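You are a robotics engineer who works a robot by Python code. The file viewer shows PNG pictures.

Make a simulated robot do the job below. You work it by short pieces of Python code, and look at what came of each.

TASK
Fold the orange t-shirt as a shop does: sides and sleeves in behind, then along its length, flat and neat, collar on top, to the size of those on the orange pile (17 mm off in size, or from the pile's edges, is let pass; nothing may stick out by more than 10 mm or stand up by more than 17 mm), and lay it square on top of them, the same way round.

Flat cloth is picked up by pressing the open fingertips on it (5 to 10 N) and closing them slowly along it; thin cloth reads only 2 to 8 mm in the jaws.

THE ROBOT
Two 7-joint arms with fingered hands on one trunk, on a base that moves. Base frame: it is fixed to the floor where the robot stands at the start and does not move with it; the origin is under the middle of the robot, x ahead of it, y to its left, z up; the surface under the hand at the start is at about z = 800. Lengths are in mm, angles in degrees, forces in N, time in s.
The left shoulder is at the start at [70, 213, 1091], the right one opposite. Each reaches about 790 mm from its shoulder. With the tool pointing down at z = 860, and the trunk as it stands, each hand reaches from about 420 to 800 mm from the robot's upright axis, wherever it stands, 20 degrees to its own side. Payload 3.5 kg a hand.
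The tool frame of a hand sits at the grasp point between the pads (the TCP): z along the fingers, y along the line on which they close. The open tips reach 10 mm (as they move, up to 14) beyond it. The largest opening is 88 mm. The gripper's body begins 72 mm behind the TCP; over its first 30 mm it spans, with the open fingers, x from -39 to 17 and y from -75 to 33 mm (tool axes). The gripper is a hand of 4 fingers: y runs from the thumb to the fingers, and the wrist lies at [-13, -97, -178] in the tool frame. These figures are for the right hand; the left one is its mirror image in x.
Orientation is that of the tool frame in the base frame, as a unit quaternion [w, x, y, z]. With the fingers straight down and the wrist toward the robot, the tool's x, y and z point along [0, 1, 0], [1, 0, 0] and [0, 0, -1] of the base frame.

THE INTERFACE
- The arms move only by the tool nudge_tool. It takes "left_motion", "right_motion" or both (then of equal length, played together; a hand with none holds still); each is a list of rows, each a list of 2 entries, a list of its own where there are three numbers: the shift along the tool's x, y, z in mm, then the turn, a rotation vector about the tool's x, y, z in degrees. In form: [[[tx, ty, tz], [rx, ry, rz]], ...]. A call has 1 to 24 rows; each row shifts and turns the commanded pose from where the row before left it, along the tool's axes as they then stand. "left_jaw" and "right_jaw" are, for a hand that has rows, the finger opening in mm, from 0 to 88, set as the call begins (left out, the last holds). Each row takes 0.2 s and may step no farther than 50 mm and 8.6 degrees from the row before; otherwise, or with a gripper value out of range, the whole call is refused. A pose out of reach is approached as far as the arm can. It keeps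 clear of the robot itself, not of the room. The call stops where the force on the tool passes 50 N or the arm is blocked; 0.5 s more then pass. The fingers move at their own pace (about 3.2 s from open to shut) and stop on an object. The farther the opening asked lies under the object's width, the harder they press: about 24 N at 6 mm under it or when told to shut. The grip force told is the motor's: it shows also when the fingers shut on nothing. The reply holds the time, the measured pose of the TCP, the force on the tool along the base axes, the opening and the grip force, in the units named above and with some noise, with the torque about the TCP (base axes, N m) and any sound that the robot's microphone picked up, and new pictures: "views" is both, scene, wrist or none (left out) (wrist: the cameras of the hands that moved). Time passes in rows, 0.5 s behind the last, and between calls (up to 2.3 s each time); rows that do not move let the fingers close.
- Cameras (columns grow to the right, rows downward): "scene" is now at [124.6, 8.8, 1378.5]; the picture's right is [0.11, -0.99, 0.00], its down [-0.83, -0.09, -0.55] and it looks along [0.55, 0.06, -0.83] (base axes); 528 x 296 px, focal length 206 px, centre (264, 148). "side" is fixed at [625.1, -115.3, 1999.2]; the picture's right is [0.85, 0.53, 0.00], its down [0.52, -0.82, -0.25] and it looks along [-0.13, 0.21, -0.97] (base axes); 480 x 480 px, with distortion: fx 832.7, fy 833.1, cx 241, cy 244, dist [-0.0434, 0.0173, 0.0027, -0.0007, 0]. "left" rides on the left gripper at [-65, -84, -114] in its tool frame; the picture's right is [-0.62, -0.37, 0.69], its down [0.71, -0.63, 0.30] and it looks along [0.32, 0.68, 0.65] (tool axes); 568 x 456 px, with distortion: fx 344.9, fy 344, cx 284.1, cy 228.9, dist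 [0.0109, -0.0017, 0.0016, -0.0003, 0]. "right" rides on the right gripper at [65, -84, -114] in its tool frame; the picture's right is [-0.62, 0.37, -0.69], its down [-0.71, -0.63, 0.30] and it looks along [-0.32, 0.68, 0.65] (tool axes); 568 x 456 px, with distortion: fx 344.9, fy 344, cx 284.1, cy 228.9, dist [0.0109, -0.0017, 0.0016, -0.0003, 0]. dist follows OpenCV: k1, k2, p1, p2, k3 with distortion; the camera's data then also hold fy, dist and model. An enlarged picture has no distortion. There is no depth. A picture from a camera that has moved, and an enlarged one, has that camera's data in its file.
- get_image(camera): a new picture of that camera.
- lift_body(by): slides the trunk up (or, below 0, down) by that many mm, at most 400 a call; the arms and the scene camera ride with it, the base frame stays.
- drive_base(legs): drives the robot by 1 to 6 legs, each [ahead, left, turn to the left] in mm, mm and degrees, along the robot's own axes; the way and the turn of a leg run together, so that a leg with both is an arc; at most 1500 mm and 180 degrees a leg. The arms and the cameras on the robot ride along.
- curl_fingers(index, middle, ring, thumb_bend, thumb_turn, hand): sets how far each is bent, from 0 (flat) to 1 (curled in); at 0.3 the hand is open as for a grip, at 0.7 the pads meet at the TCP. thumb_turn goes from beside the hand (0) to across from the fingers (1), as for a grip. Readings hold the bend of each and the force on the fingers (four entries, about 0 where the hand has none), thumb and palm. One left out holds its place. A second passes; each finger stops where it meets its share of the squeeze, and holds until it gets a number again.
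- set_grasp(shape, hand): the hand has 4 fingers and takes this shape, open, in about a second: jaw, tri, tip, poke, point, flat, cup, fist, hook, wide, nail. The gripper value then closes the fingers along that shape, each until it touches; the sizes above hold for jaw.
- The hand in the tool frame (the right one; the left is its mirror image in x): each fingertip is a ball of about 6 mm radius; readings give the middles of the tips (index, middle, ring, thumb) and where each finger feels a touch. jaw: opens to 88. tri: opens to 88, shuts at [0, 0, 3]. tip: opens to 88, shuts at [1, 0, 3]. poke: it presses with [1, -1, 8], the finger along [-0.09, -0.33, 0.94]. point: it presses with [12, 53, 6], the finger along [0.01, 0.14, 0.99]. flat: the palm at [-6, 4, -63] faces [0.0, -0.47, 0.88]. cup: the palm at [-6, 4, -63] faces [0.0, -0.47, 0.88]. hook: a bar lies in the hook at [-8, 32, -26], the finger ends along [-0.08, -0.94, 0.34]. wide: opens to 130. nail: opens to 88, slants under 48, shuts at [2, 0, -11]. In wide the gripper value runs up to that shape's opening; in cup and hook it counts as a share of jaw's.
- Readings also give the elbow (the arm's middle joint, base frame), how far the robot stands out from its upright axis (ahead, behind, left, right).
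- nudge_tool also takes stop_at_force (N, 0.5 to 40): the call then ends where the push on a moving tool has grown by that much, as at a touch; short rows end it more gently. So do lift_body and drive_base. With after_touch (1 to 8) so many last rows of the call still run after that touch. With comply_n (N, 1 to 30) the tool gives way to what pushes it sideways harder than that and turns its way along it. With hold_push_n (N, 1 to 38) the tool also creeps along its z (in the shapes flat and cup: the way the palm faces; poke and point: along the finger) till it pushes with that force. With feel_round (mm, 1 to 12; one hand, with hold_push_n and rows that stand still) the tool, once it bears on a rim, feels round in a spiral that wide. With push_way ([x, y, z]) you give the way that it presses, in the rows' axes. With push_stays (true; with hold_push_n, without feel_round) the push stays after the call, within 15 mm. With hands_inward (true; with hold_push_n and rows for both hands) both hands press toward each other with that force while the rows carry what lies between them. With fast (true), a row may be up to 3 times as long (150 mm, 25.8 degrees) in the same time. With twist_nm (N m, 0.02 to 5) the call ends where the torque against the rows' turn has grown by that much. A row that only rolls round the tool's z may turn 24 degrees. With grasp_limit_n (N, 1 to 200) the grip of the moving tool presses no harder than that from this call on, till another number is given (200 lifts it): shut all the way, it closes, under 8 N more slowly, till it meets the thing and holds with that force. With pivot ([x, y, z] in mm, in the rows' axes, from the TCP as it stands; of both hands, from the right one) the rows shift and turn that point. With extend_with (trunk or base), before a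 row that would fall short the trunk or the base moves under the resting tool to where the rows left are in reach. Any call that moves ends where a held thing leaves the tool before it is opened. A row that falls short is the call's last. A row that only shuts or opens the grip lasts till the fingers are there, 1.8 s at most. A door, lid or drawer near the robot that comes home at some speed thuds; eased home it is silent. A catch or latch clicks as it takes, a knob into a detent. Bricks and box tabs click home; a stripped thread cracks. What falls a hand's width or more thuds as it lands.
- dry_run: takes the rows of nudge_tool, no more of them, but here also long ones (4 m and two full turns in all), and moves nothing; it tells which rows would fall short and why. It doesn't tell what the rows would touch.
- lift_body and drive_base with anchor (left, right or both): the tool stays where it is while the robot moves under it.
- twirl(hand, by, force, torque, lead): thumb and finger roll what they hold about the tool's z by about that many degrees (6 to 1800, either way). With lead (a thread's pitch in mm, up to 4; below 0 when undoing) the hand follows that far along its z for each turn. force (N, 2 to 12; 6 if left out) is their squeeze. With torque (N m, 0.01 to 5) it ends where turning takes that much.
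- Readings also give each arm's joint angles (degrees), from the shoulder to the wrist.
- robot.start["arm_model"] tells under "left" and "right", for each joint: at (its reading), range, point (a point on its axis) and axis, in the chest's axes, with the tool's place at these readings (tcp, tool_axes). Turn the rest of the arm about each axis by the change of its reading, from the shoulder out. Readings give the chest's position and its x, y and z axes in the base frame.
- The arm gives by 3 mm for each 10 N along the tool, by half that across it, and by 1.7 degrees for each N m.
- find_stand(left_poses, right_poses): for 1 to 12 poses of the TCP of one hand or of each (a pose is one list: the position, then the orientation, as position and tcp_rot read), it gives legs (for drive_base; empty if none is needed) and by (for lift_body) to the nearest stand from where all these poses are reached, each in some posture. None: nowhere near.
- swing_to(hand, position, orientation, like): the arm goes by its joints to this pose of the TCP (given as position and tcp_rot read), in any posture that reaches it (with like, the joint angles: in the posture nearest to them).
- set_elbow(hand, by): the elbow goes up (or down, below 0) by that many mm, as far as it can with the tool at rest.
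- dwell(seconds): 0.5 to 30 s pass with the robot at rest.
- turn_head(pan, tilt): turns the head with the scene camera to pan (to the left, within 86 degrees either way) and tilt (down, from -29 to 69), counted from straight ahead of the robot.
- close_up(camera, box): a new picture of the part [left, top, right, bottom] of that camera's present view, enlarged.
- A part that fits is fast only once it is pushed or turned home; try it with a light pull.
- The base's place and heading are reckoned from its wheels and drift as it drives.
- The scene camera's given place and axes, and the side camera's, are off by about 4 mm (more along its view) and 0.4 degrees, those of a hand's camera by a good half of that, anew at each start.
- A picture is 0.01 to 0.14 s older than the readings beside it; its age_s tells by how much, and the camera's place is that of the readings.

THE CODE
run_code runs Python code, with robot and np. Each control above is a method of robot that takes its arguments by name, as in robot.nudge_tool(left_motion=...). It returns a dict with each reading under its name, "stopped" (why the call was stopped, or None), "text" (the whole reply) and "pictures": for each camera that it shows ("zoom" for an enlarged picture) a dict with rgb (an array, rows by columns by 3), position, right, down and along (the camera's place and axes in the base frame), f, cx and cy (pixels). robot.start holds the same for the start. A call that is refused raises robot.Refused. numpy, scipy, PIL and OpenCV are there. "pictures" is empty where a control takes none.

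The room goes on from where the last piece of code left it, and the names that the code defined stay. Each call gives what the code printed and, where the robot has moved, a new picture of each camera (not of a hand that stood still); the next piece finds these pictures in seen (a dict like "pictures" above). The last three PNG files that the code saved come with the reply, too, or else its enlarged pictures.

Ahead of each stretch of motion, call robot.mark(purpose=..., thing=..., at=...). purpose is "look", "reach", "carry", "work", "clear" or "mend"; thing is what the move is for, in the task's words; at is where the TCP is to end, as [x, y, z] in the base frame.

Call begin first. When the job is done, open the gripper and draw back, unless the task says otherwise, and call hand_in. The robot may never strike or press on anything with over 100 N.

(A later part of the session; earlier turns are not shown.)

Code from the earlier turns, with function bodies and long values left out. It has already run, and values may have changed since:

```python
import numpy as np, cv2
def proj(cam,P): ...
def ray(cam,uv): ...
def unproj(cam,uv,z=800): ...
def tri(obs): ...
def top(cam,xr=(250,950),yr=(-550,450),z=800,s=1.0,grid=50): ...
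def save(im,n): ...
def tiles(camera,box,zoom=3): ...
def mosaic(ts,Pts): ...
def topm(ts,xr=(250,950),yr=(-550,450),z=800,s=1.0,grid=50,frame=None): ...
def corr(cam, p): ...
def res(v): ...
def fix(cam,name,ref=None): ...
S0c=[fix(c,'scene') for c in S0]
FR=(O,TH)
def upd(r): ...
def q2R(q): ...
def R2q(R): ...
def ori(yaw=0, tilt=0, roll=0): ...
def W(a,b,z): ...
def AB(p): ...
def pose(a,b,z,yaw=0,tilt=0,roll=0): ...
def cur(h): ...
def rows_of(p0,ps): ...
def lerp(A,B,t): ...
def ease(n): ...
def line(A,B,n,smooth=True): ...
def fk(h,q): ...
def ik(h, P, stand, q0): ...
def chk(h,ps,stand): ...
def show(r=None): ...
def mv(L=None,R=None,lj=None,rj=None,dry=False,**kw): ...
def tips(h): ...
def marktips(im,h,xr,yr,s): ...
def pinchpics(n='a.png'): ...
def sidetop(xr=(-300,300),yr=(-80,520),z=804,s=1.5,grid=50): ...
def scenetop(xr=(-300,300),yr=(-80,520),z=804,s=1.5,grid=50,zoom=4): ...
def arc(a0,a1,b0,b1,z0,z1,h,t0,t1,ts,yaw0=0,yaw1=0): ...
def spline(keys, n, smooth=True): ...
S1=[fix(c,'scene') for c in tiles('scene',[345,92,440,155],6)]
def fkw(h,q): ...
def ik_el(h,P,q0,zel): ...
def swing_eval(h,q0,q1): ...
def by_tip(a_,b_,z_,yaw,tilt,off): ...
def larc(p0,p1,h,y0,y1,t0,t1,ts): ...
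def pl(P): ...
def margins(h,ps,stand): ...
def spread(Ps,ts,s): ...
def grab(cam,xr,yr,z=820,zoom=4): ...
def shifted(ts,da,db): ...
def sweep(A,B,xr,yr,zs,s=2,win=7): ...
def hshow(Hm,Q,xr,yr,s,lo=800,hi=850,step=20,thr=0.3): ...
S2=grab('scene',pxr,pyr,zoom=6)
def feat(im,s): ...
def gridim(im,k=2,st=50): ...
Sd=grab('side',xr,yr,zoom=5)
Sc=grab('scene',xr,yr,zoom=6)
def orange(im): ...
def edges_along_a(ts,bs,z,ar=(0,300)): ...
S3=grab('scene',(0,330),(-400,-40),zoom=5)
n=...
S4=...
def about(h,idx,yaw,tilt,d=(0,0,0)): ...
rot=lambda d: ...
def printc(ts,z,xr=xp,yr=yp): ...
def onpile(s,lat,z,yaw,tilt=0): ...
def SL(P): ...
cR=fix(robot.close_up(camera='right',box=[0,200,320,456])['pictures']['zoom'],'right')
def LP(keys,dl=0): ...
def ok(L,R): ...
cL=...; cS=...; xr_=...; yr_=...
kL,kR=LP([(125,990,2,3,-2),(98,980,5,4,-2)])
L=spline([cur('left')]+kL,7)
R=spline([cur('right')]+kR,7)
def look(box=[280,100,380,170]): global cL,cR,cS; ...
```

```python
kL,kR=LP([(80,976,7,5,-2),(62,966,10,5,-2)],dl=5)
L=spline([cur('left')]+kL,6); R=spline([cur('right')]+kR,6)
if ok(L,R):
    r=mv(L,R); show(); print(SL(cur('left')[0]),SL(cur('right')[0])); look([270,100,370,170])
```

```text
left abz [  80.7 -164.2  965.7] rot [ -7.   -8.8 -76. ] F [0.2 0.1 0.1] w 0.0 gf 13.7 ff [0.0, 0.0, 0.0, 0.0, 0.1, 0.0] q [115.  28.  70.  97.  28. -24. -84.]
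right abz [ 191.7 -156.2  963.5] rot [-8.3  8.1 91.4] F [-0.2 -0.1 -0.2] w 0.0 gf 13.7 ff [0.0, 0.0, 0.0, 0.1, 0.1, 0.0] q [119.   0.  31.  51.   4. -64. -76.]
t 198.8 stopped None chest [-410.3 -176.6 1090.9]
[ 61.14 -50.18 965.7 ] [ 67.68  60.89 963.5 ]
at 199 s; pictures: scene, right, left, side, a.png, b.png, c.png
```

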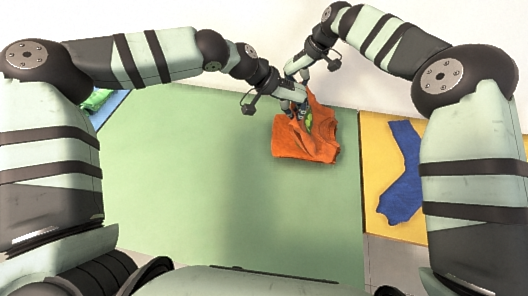

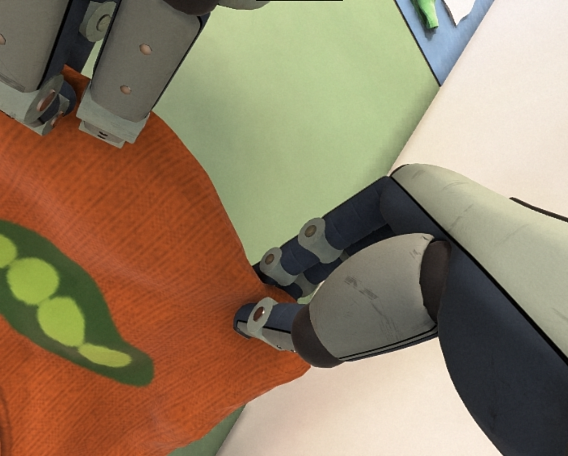

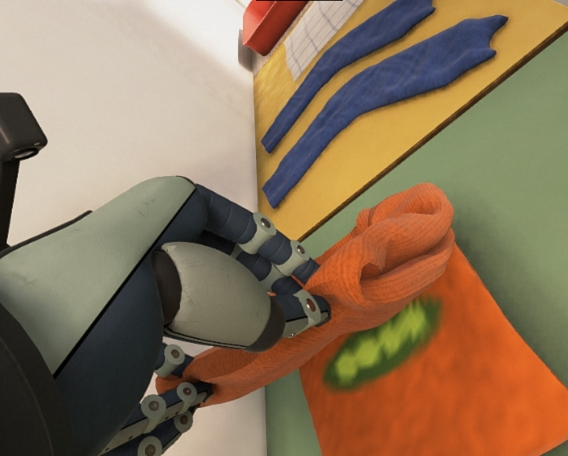

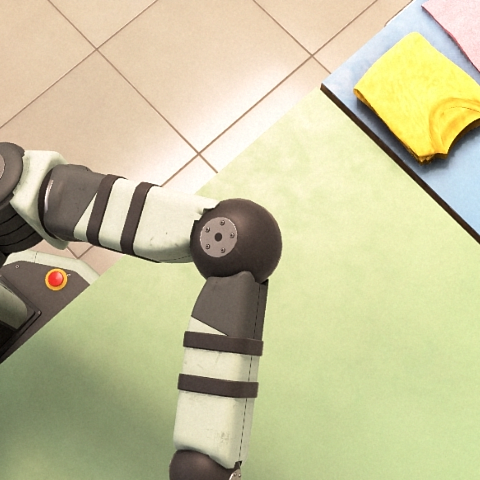

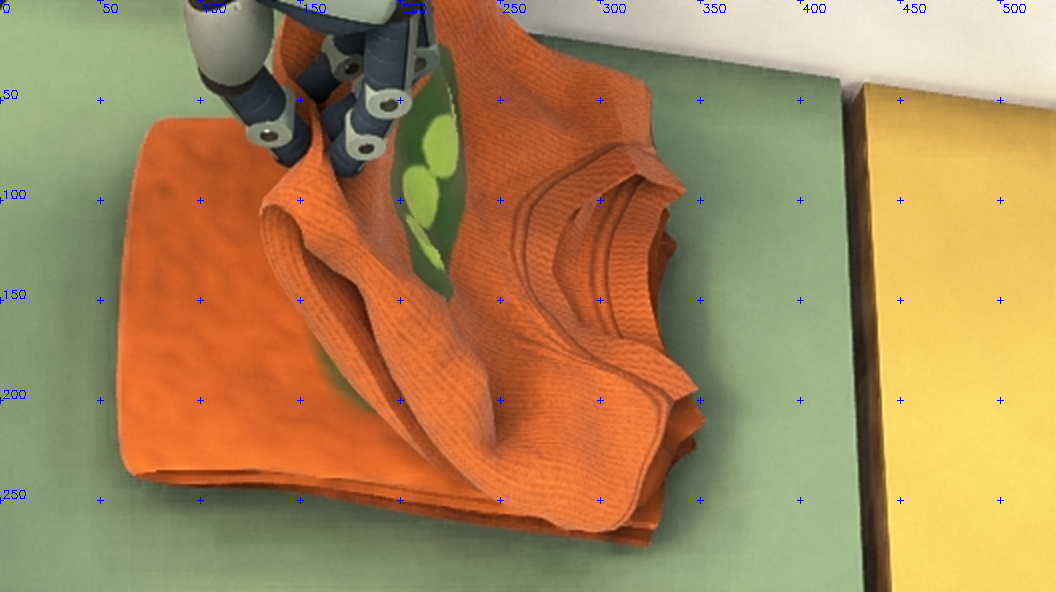

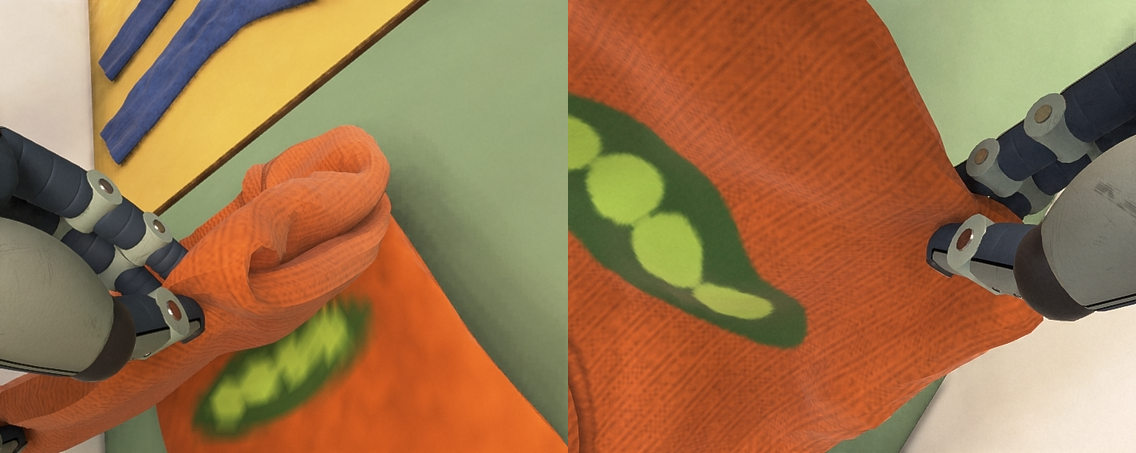

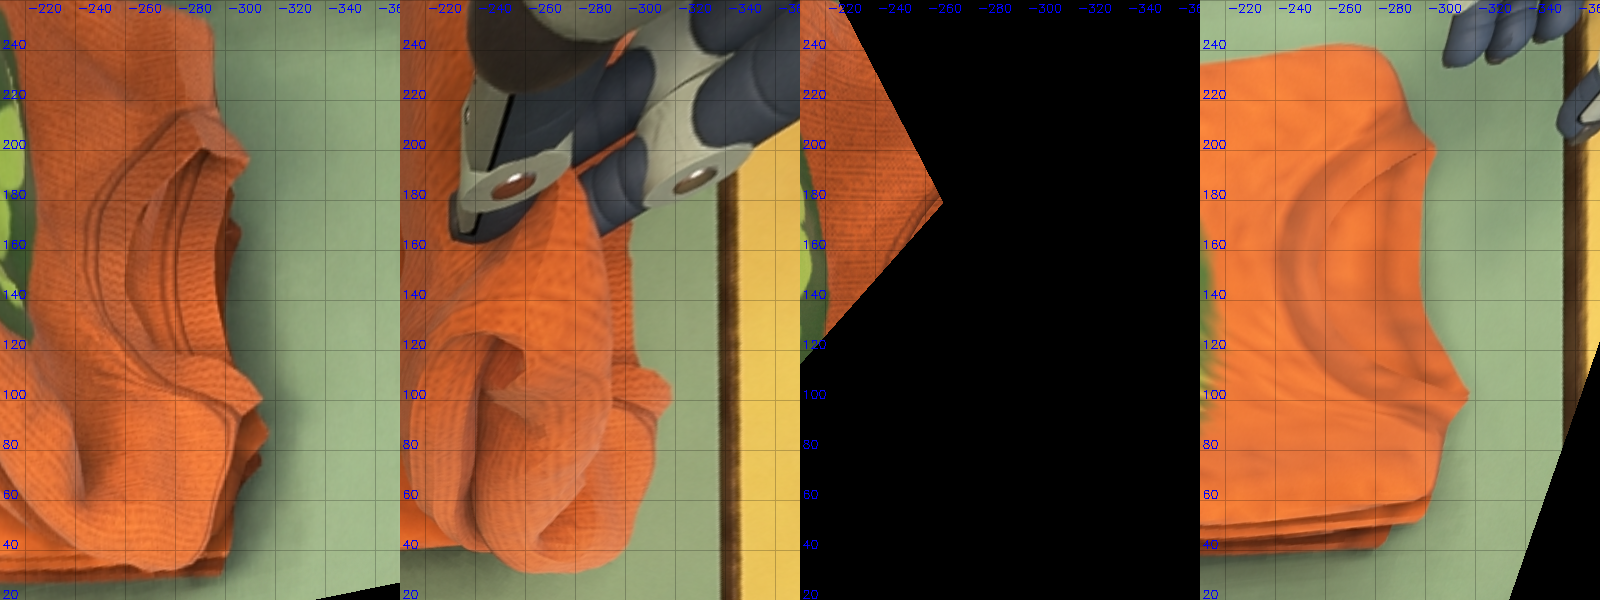

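```python
for k,v in list(globals().items()):
    t=None
    if isinstance(v,list) and v and isinstance(v[0],dict) and 'rgb' in v[0]: t=v[0]; n=len(v)
    elif isinstance(v,dict) and 'rgb' in v and 'position' in v: t=v; n=0
    if t is not None: print(k,n,AB(t['position']).round().tolist(),t['rgb'].shape[:2],end=' | ')
```

```text
S0 9 [-483.0, 39.0, 1378.0] (296, 528) | D0 4 [32.0, 47.0, 1999.0] (480, 480) | pz 0 [-483.0, 39.0, 1378.0] (296, 528) | pr 0 [-140.0, 9.0, 1161.0] (453, 568) | L0 2 [-269.0, 314.0, 1107.0] (453, 568) | R0 6 [-140.0, 9.0, 1161.0] (453, 568) | pzc 0 [-487.0, 39.0, 1380.0] (296, 528) | prc 0 [-137.0, 8.0, 1157.0] (453, 568) | S0c 9 [-487.0, 39.0, 1380.0] (296, 528) | R0c 6 [-137.0, 8.0, 1157.0] (453, 568) | D0c 4 [33.0, 47.0, 1996.0] (480, 480) | z1 0 [-43.0, -111.0, 1018.0] (453, 568) | z2 0 [-189.0, 55.0, 1033.0] (453, 568) | z3 0 [32.0, 47.0, 1999.0] (480, 480) | z4 0 [-323.0, 183.0, 1379.0] (296, 528) | c 0 [-323.0, 183.0, 1379.0] (296, 528) | sd 0 [33.0, 47.0, 1996.0] (480, 480) | s1 0 [-383.0, 185.0, 1380.0] (296, 528) | S1 4 [-382.0, 185.0, 1379.0] (296, 528) | RP1 0 [13.0, 136.0, 1023.0] (456, 568) | SC1 0 [-378.0, 184.0, 1378.0] (296, 528) | t 4 [-382.0, 185.0, 1379.0] (296, 528) | a2 0 [-75.0, 274.0, 1014.0] (453, 568) | b2 0 [-99.0, 87.0, 1006.0] (453, 568) | ec 0 [-384.0, 185.0, 1380.0] (296, 528) | bc 0 [-97.0, 85.0, 1003.0] (453, 568) | Sd 12 [33.0, 47.0, 1996.0] (480, 480) | Sc 4 [-327.0, 185.0, 1380.0] (296, 528) | Sr 6 [-49.0, -117.0, 985.0] (453, 568) | Sl 4 [-189.0, 54.0, 1037.0] (453, 568) | S2 4 [-327.0, 184.0, 1380.0] (296, 528) | zr 0 [-51.0, -120.0, 989.0] (453, 568) | zl 0 [-151.0, 322.0, 983.0] (453, 568) | zrc 0 [-49.0, -117.0, 985.0] (453, 568) | zlc 0 [-189.0, 54.0, 1037.0] (453, 568) | sdc 0 [37.0, 48.0, 1996.0] (480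, 480) | S3 4 [-327.0, 185.0, 1380.0] (296, 528) | T 1 [15.0, 134.0, 1019.0] (456, 568) | R4 6 [86.0, -178.0, 1079.0] (453, 568) | S4 4 [-326.0, 185.0, 1380.0] (296, 528) | RP4 0 [86.0, -176.0, 1084.0] (456, 568) | cS 0 [-294.0, -158.0, 1380.0] (296, 528) | cL 0 [-7.0, -79.0, 1067.0] (453, 568) | cR 0 [130.0, -218.0, 1086.0] (453, 568) | S5 2 [-295.0, -160.0, 1380.0] (296, 528) |
at 199 s; pictures: none, as the robot has not moved
```

```python
xr_,yr_=(-150,110),(-70,210)
save(np.hstack([topm(Sd,xr_,yr_,820,2.5,20,FR),topm(Sc,xr_,yr_,820,2.5,20,FR)]),'a.png')
cR2=[fix(t,'right') for t in tiles('right',[0,100,568,456],2)]
cL2=[fix(t,'left') for t in tiles('left',[100,100,568,456],2)]
cS2=grab('scene',(0,330),(-350,-50),845,5)
xq,yq=(0,300),(-350,-70)
save(np.hstack([topm(c,xq,yq,z,2,20,FR) for c,z in ((cS2,870),(cR2,870),(cL2,870))]),'b.png')
```

```text
at 199 s; pictures: a.png, b.png
```

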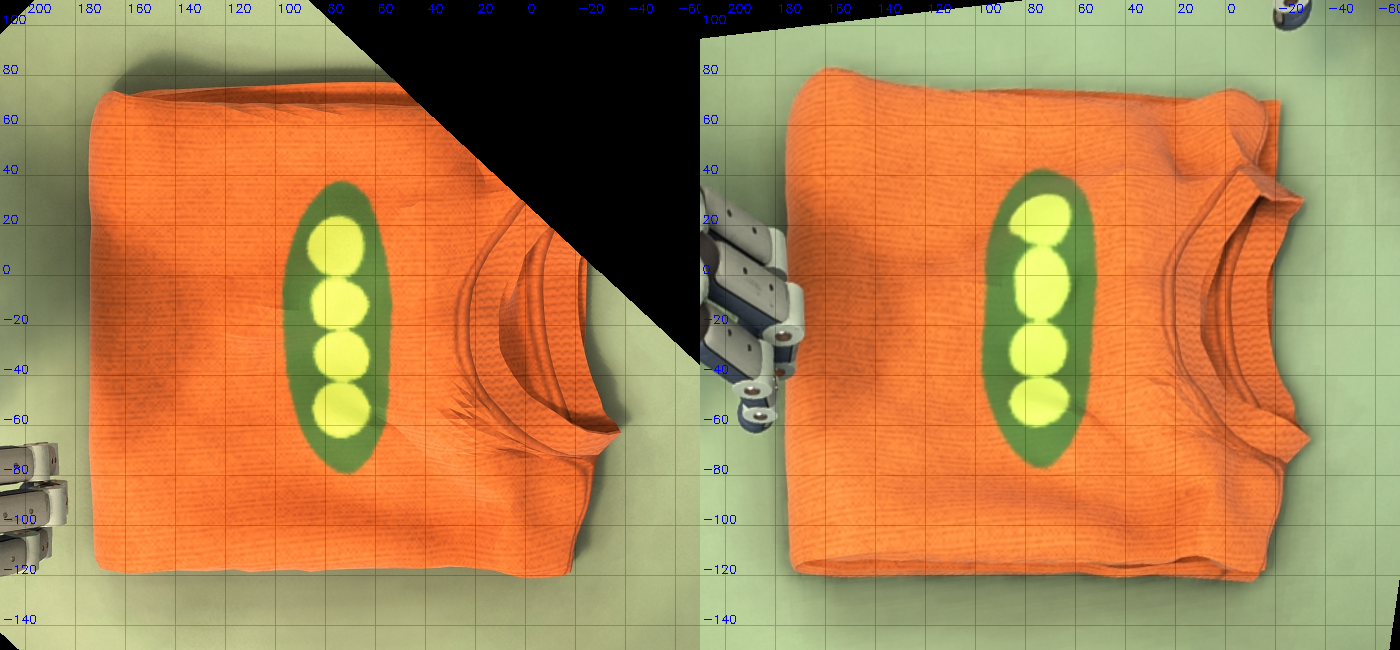

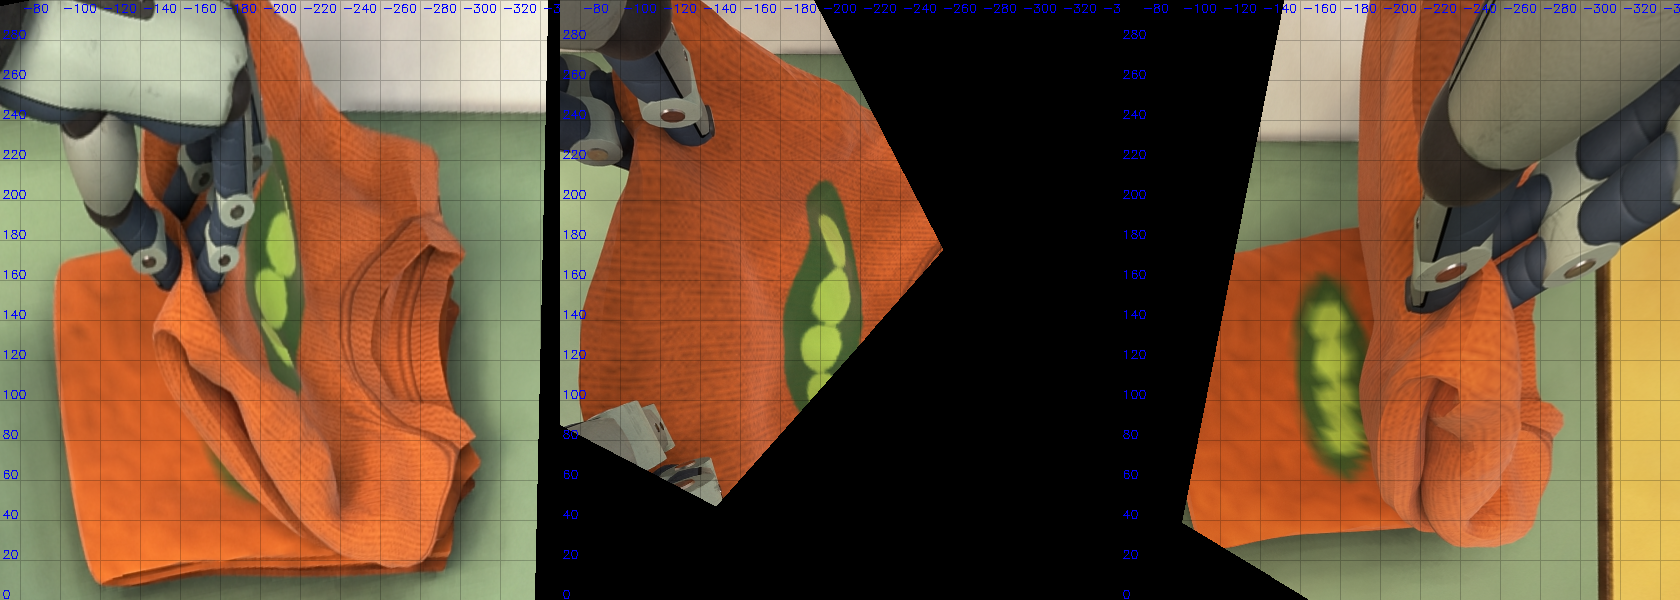

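```python
ks=[(46,932,11,6,-1,3),(34,897,12,7,0,0),(28,868,13,7,1,-1),(26,850,14,7,2,-2)]
kL=[onpile(s,-55+dl,z,-84,t) for s,z,t,ds,dz,dl in ks]; kR=[onpile(s+ds,56+dl,z+dz,84,-t) for s,z,t,ds,dz,dl in ks]
L=spline([cur('left')]+kL,12); R=spline([cur('right')]+kR,12)
if ok(L,R):
    r=mv(L,R); show(); print(SL(cur('left')[0]),SL(cur('right')[0]))
    cS2=grab('scene',(0,290),(-350,-50),850,5)
    cR2=[fix(t,'right') for t in tiles('right',[0,100,568,456],2)]
    cL2=[fix(t,'left') for t in tiles('left',[100,60,568,456],2)]
    xq,yq=(0,270),(-350,-60)
    save(np.hstack([topm(c,xq,yq,z,2,20,FR) for c,z in ((cS2,850),(cR2,850),(cL2,850))]),'b.png')
    z=robot.close_up(camera='scene',box=[260,100,360,170])['pictures']['zoom']['rgb']; save(cv2.resize(z,None,fx=2,fy=2,interpolation=cv2.INTER_CUBIC),'z.png'); pinchpics('p.png')
```

```text
left abz [  69.9 -130.6  850.6] rot [ -9.3 -11.7 -76.1] F [0.1 0.1 1.1] w 0.0 gf 13.6 ff [0.0, 0.1, 0.0, 0.0, 0.0, 0.1] q [101.  35.  63. 100.  17. -16. -97.]
right abz [ 180.3 -121.9  852.9] rot [-11.   10.7  91. ] F [-0.2  0.   0.7] w 0.0 gf 13.6 ff [0.0, 0.1, 0.0, 0.1, 0.0, 0.1] q [109.  -7.  28.  50.   3. -53. -75.]
t 202.6 stopped None chest [-410.3 -176.4 1091.8]
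[ 26.46 -56.5  850.6 ] [ 32.27  54.07 852.9 ]
at 203 s; pictures: scene, right, left, side, b.png, z.png, p.png
```

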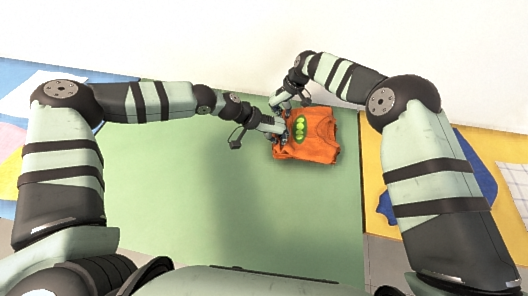

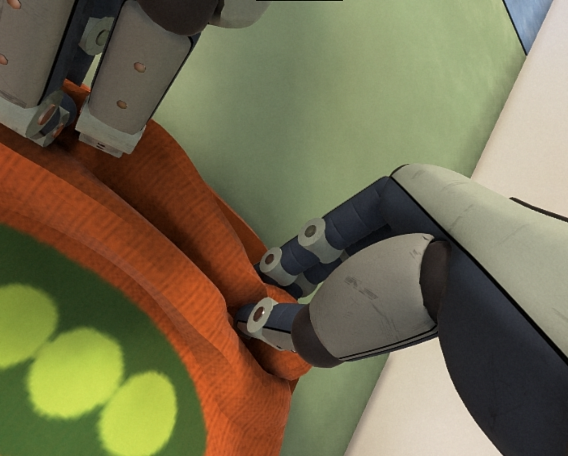

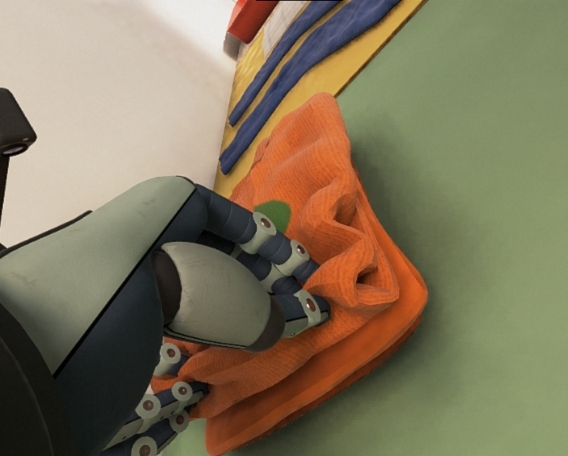

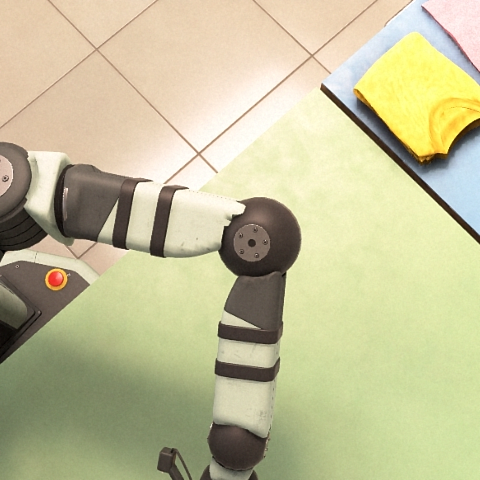

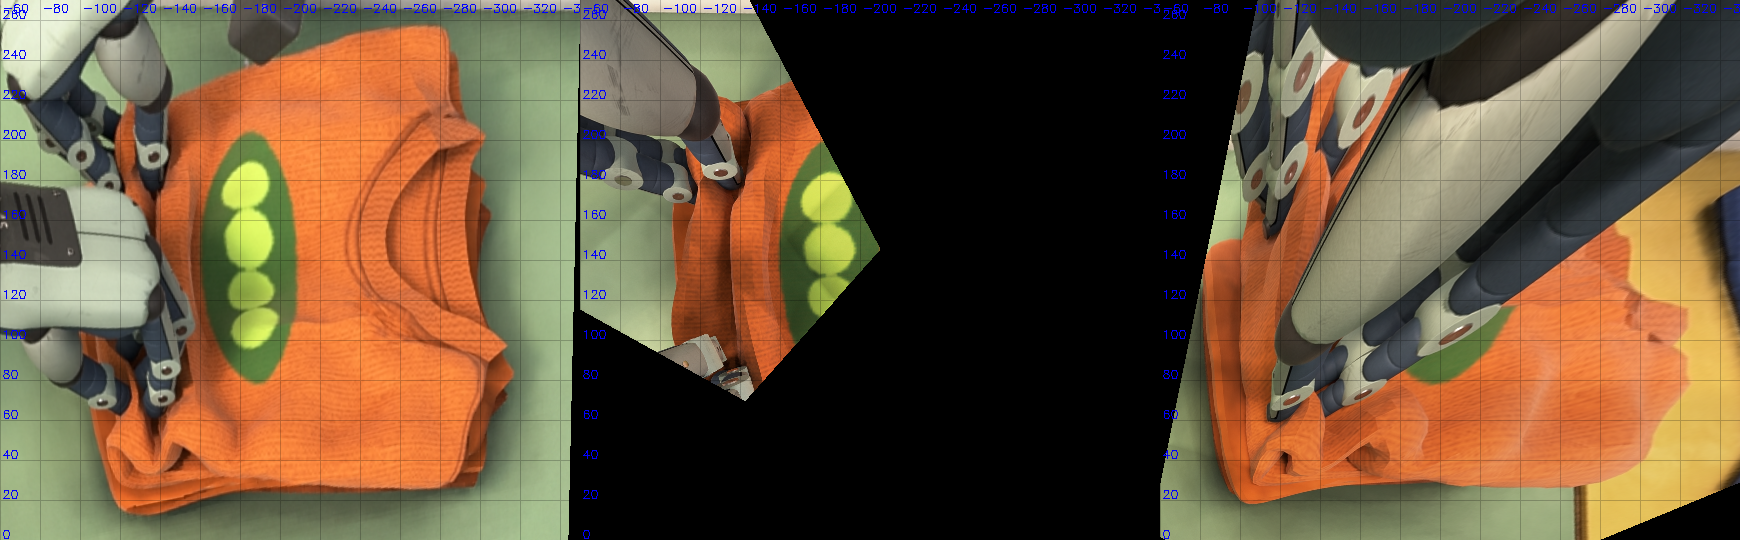

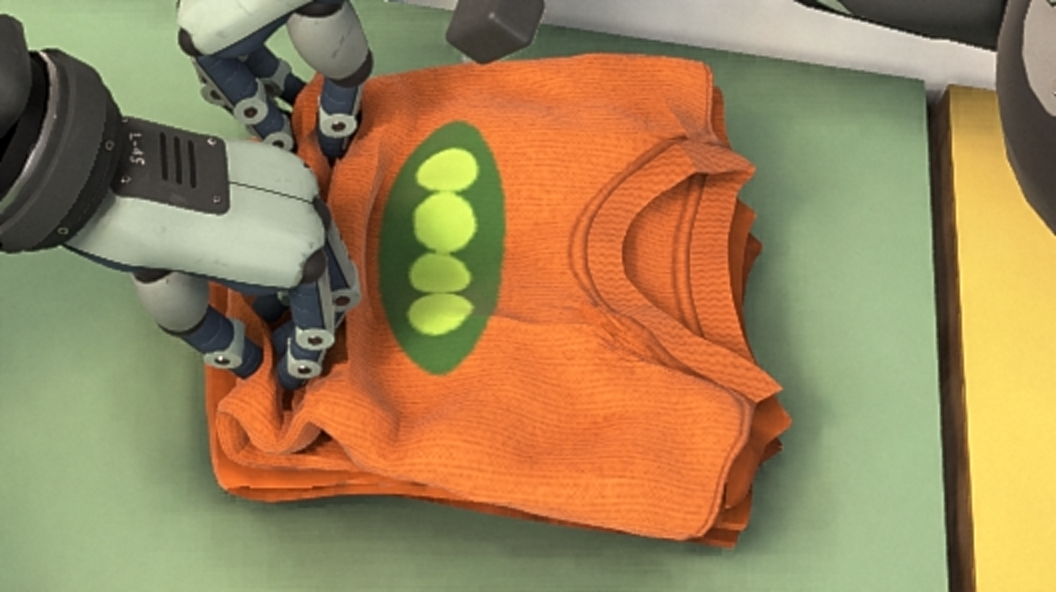

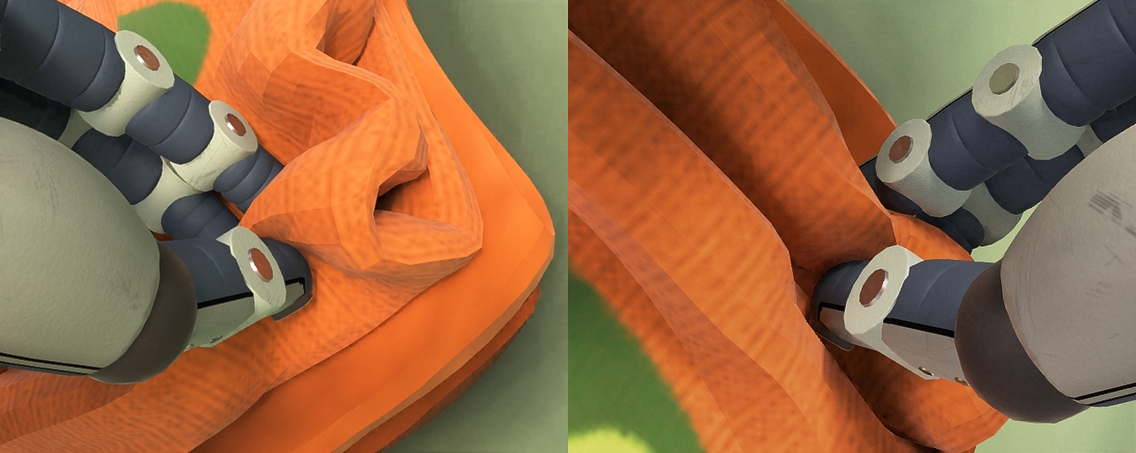

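```python
ks=[(16,857,15,6,2,-2),(4,856,16,6,2,-2)]
kL=[onpile(s,-55+dl,z,-84,t) for s,z,t,ds,dz,dl in ks]; kR=[onpile(s+ds,56+dl,z+dz,84,-t) for s,z,t,ds,dz,dl in ks]
L=spline([cur('left')]+kL,5); R=spline([cur('right')]+kR,5)
def look2(z=850):
    global cS2,cR2,cL2
    cS2=grab('scene',(0,290),(-350,-50),850,5)
    cR2=[fix(t,'right') for t in tiles('right',[0,100,568,456],2)]
    cL2=[fix(t,'left') for t in tiles('left',[100,60,568,456],2)]
    xq,yq=(0,270),(-350,-60)
    save(np.hstack([topm(c,xq,yq,z,2,20,FR) for c in (cS2,cR2,cL2)]),'b.png')
    zz=robot.close_up(camera='scene',box=[260,100,360,170])['pictures']['zoom']['rgb']; save(cv2.resize(zz,None,fx=2,fy=2,interpolation=cv2.INTER_CUBIC),'z.png')
if ok(L,R):
    r=mv(L,R); show(); print(SL(cur('left')[0]),SL(cur('right')[0])); look2(); pinchpics('p.png')
```

```text
left abz [  66.5 -108.7  855.1] rot [-10.4 -13.6 -76. ] F [ 0.5 -0.3  0.1] w 0.0 gf 14.2 ff [0.0, 0.1, 0.0, 0.0, 0.0, 0.1] q [101.  39.  62. 102.  16. -18. -99.]
right abz [177.5 -99.3 856.9] rot [-13.   12.6  90.9] F [ 0.1 -0.4 -0.2] w 0.0 gf 14.1 ff [0.0, 0.1, 0.0, 0.0, 0.0, 0.0] q [107. -12.  27.  44.   5. -56. -73.]
t 204.2 stopped None chest [-410.1 -176.5 1091.8]
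[  4.25 -57.07 855.1 ] [  9.46  54.23 856.9 ]
at 204 s; pictures: scene, right, left, side, b.png, z.png, p.png
```

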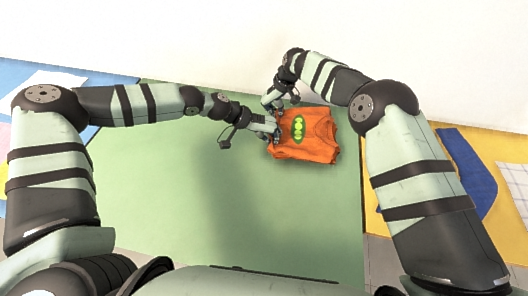

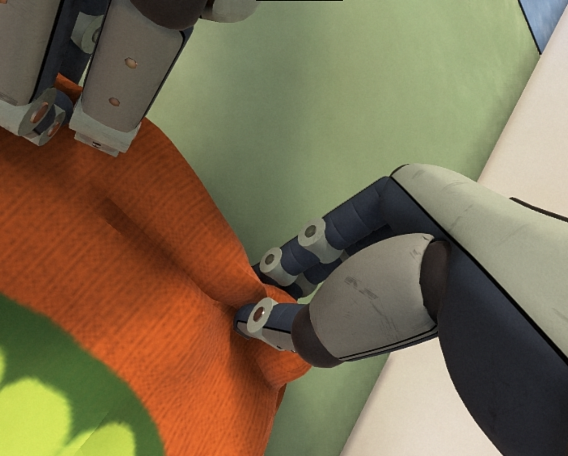

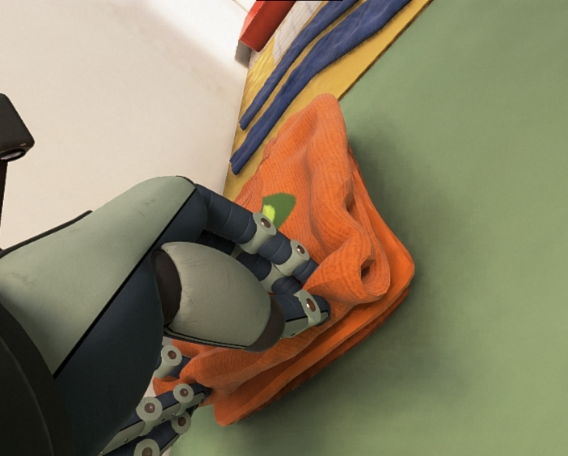

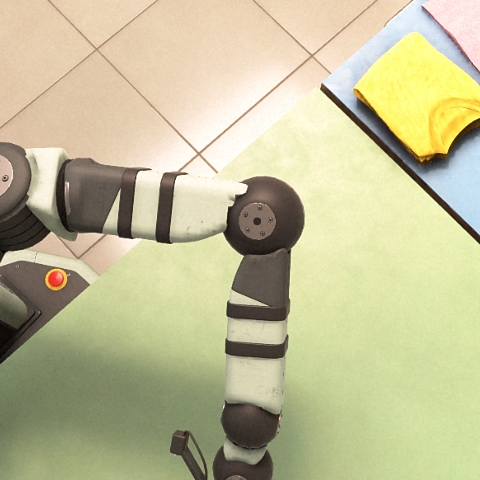

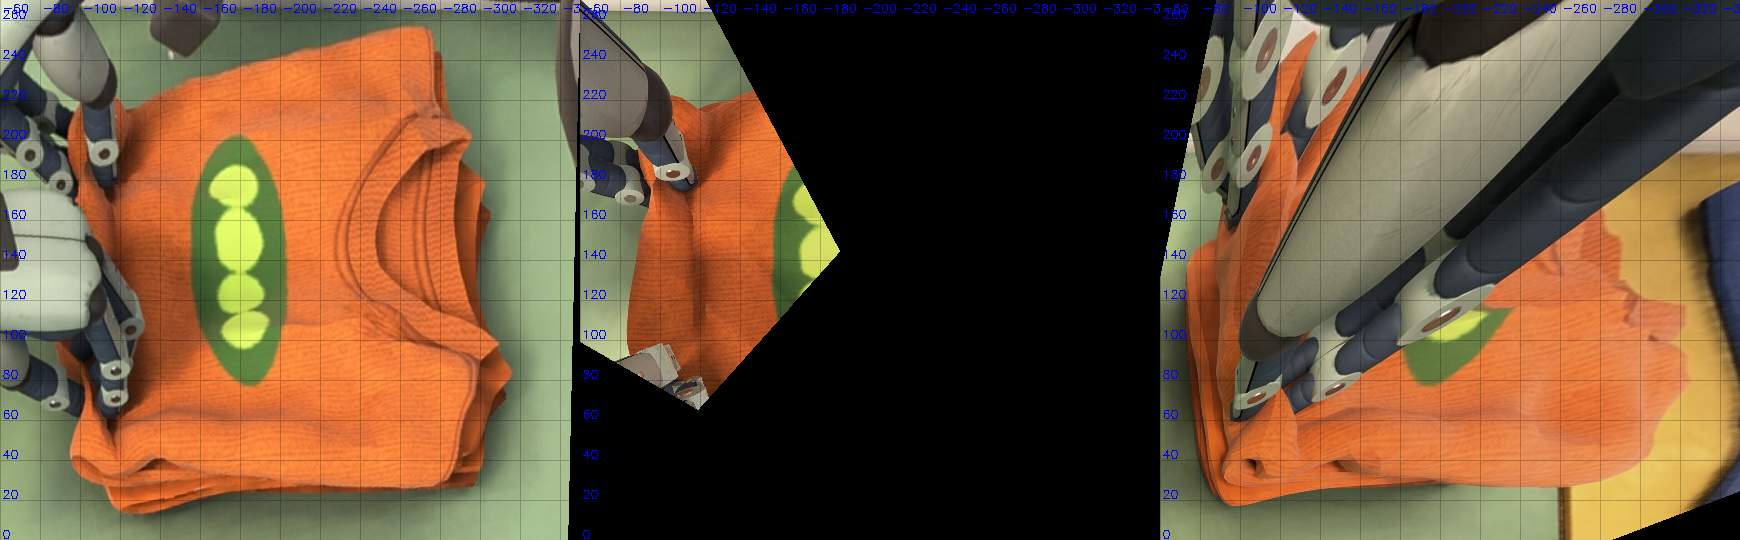

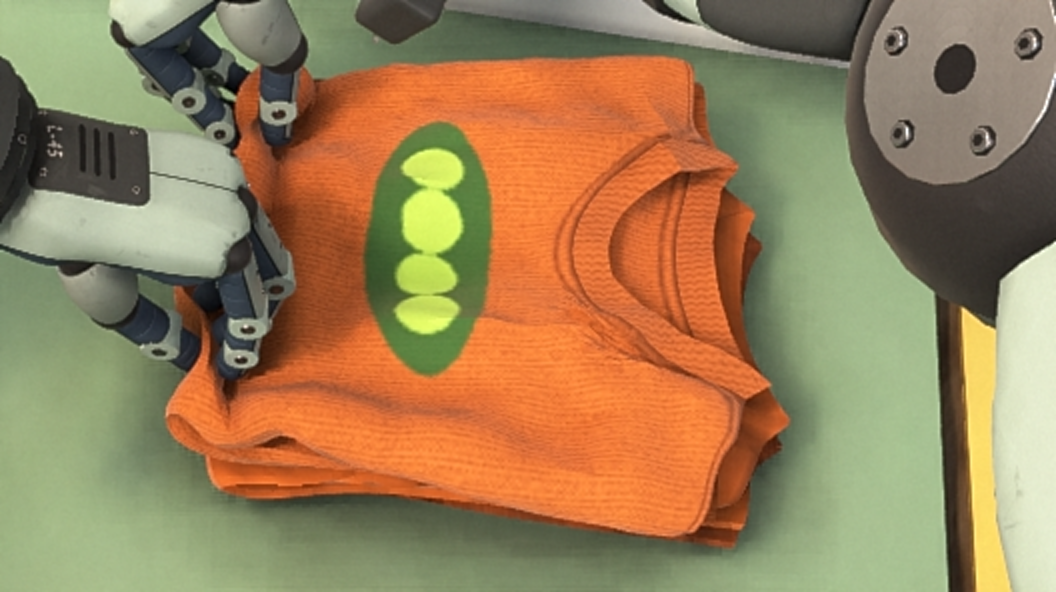

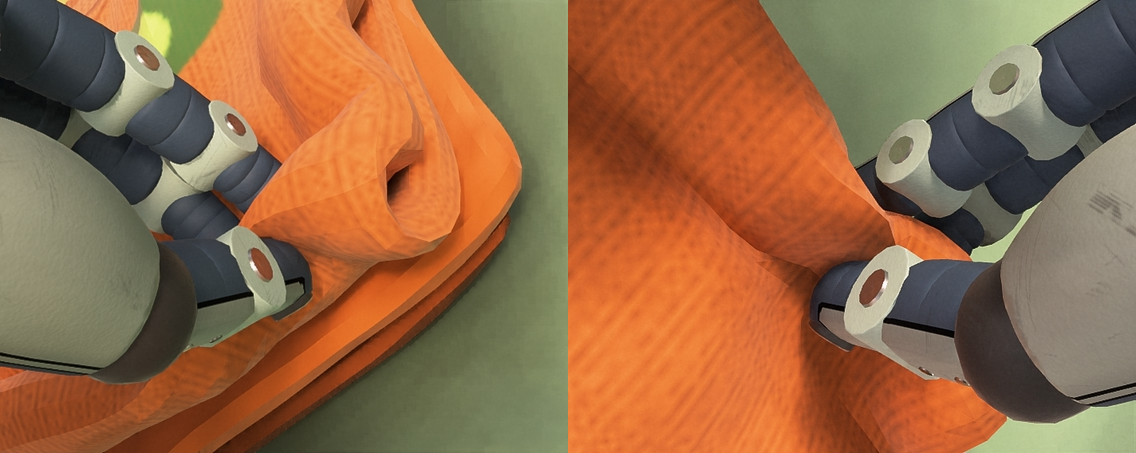

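```python
xr_,yr_=(-300,300),(-120,520)
ims=[topm(t,xr_,yr_,805,1,50,FR) for t in (S0c,S1,S2,S3,S4,Sc)]
save(np.vstack([np.hstack(ims[:3]),np.hstack(ims[3:])]),'a.png')
import glob,os
print(len(glob.glob('*.png')),sorted(glob.glob('*.png'))[:10], os.getcwd())
```

```text
12 ['a.png', 'b.png', 'c.png', 'd.png', 'p.png', 'pile.png', 's.png', 'shirt.png', 't_hands.png', 't_scene.png'] /workdir/runs/start0
at 204 s; pictures: a.png
```

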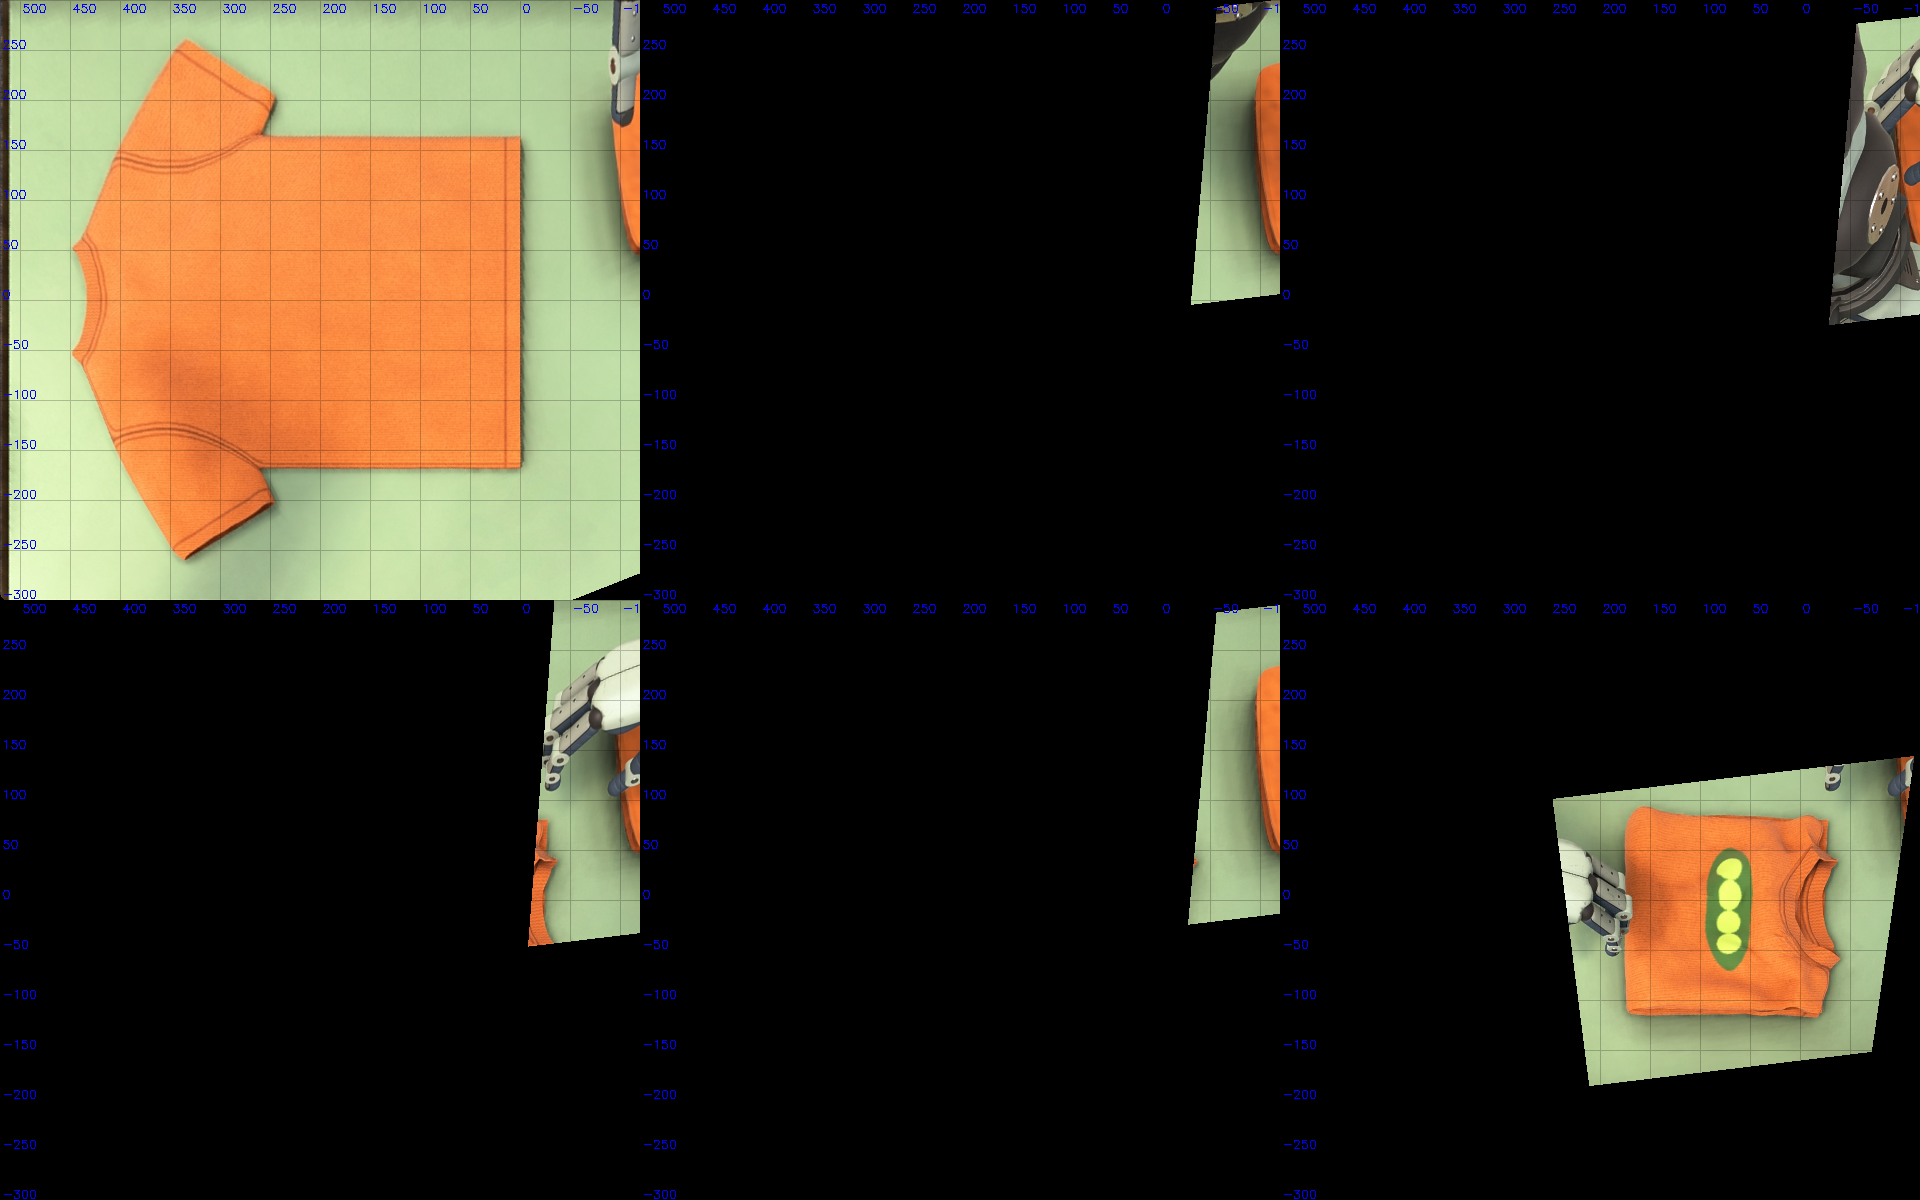

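```python
robot.mark(purpose='clear',thing='orange t-shirt',at=onpile(20,-70,930,-84)[0].round().tolist())
A=onpile(7,-57,855,-84,14); B=onpile(12,54,857,84,-14)
L=line(cur('left'),A,3)+[A]*3; R=line(cur('right'),B,3)+[B]*3
L2=spline([A,onpile(5,-57,890,-84,10),onpile(20,-75,935,-70,5)],9); R2=spline([B,onpile(12,54,892,84,-10),onpile(70,75,935,80,-5)],9)
if ok(L+L2,R+R2):
    r=mv(L+L2,R+R2,lj=30,rj=30); show(); 
    cS2=grab('scene',(0,290),(-350,-50),850,5)
    cR2=[fix(t,'right') for t in tiles('right',[0,0,568,456],2)]
    cL2=[fix(t,'left') for t in tiles('left',[0,0,568,456],2)]
    xq,yq=(0,280),(-350,-60)
    save(np.hstack([topm(c,xq,yq,850,2,20,FR) for c in (cS2,cR2,cL2)]),'b.png')
    zz=robot.close_up(camera='scene',box=[260,100,360,170])['pictures']['zoom']['rgb']; save(cv2.resize(zz,None,fx=2,fy=2,interpolation=cv2.INTER_CUBIC),'z.png')
```

```text
left abz [  50.7 -126.9  936.1] rot [ -2.8  -4.8 -62.4] F [0.1 0.3 0.5] w 30.2 gf 0.0 ff [0.0, 0.0, 0.1, 0.0, 0.0, 0.0] q [117.  34.  67. 112.  33.  -8. -72.]
right abz [ 205.8 -158.   935.1] rot [-3.7  4.1 87.3] F [0.1 0.2 0.2] w 31.7 gf 0.1 ff [0.0, 0.0, 0.1, 0.0, 0.0, 0.0] q [115.   3.  32.  51.  -1. -58. -73.]
t 207.8 stopped None chest [-410.3 -177.2 1091.2]
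at 208 s; pictures: scene, right, left, side, b.png, z.png
```

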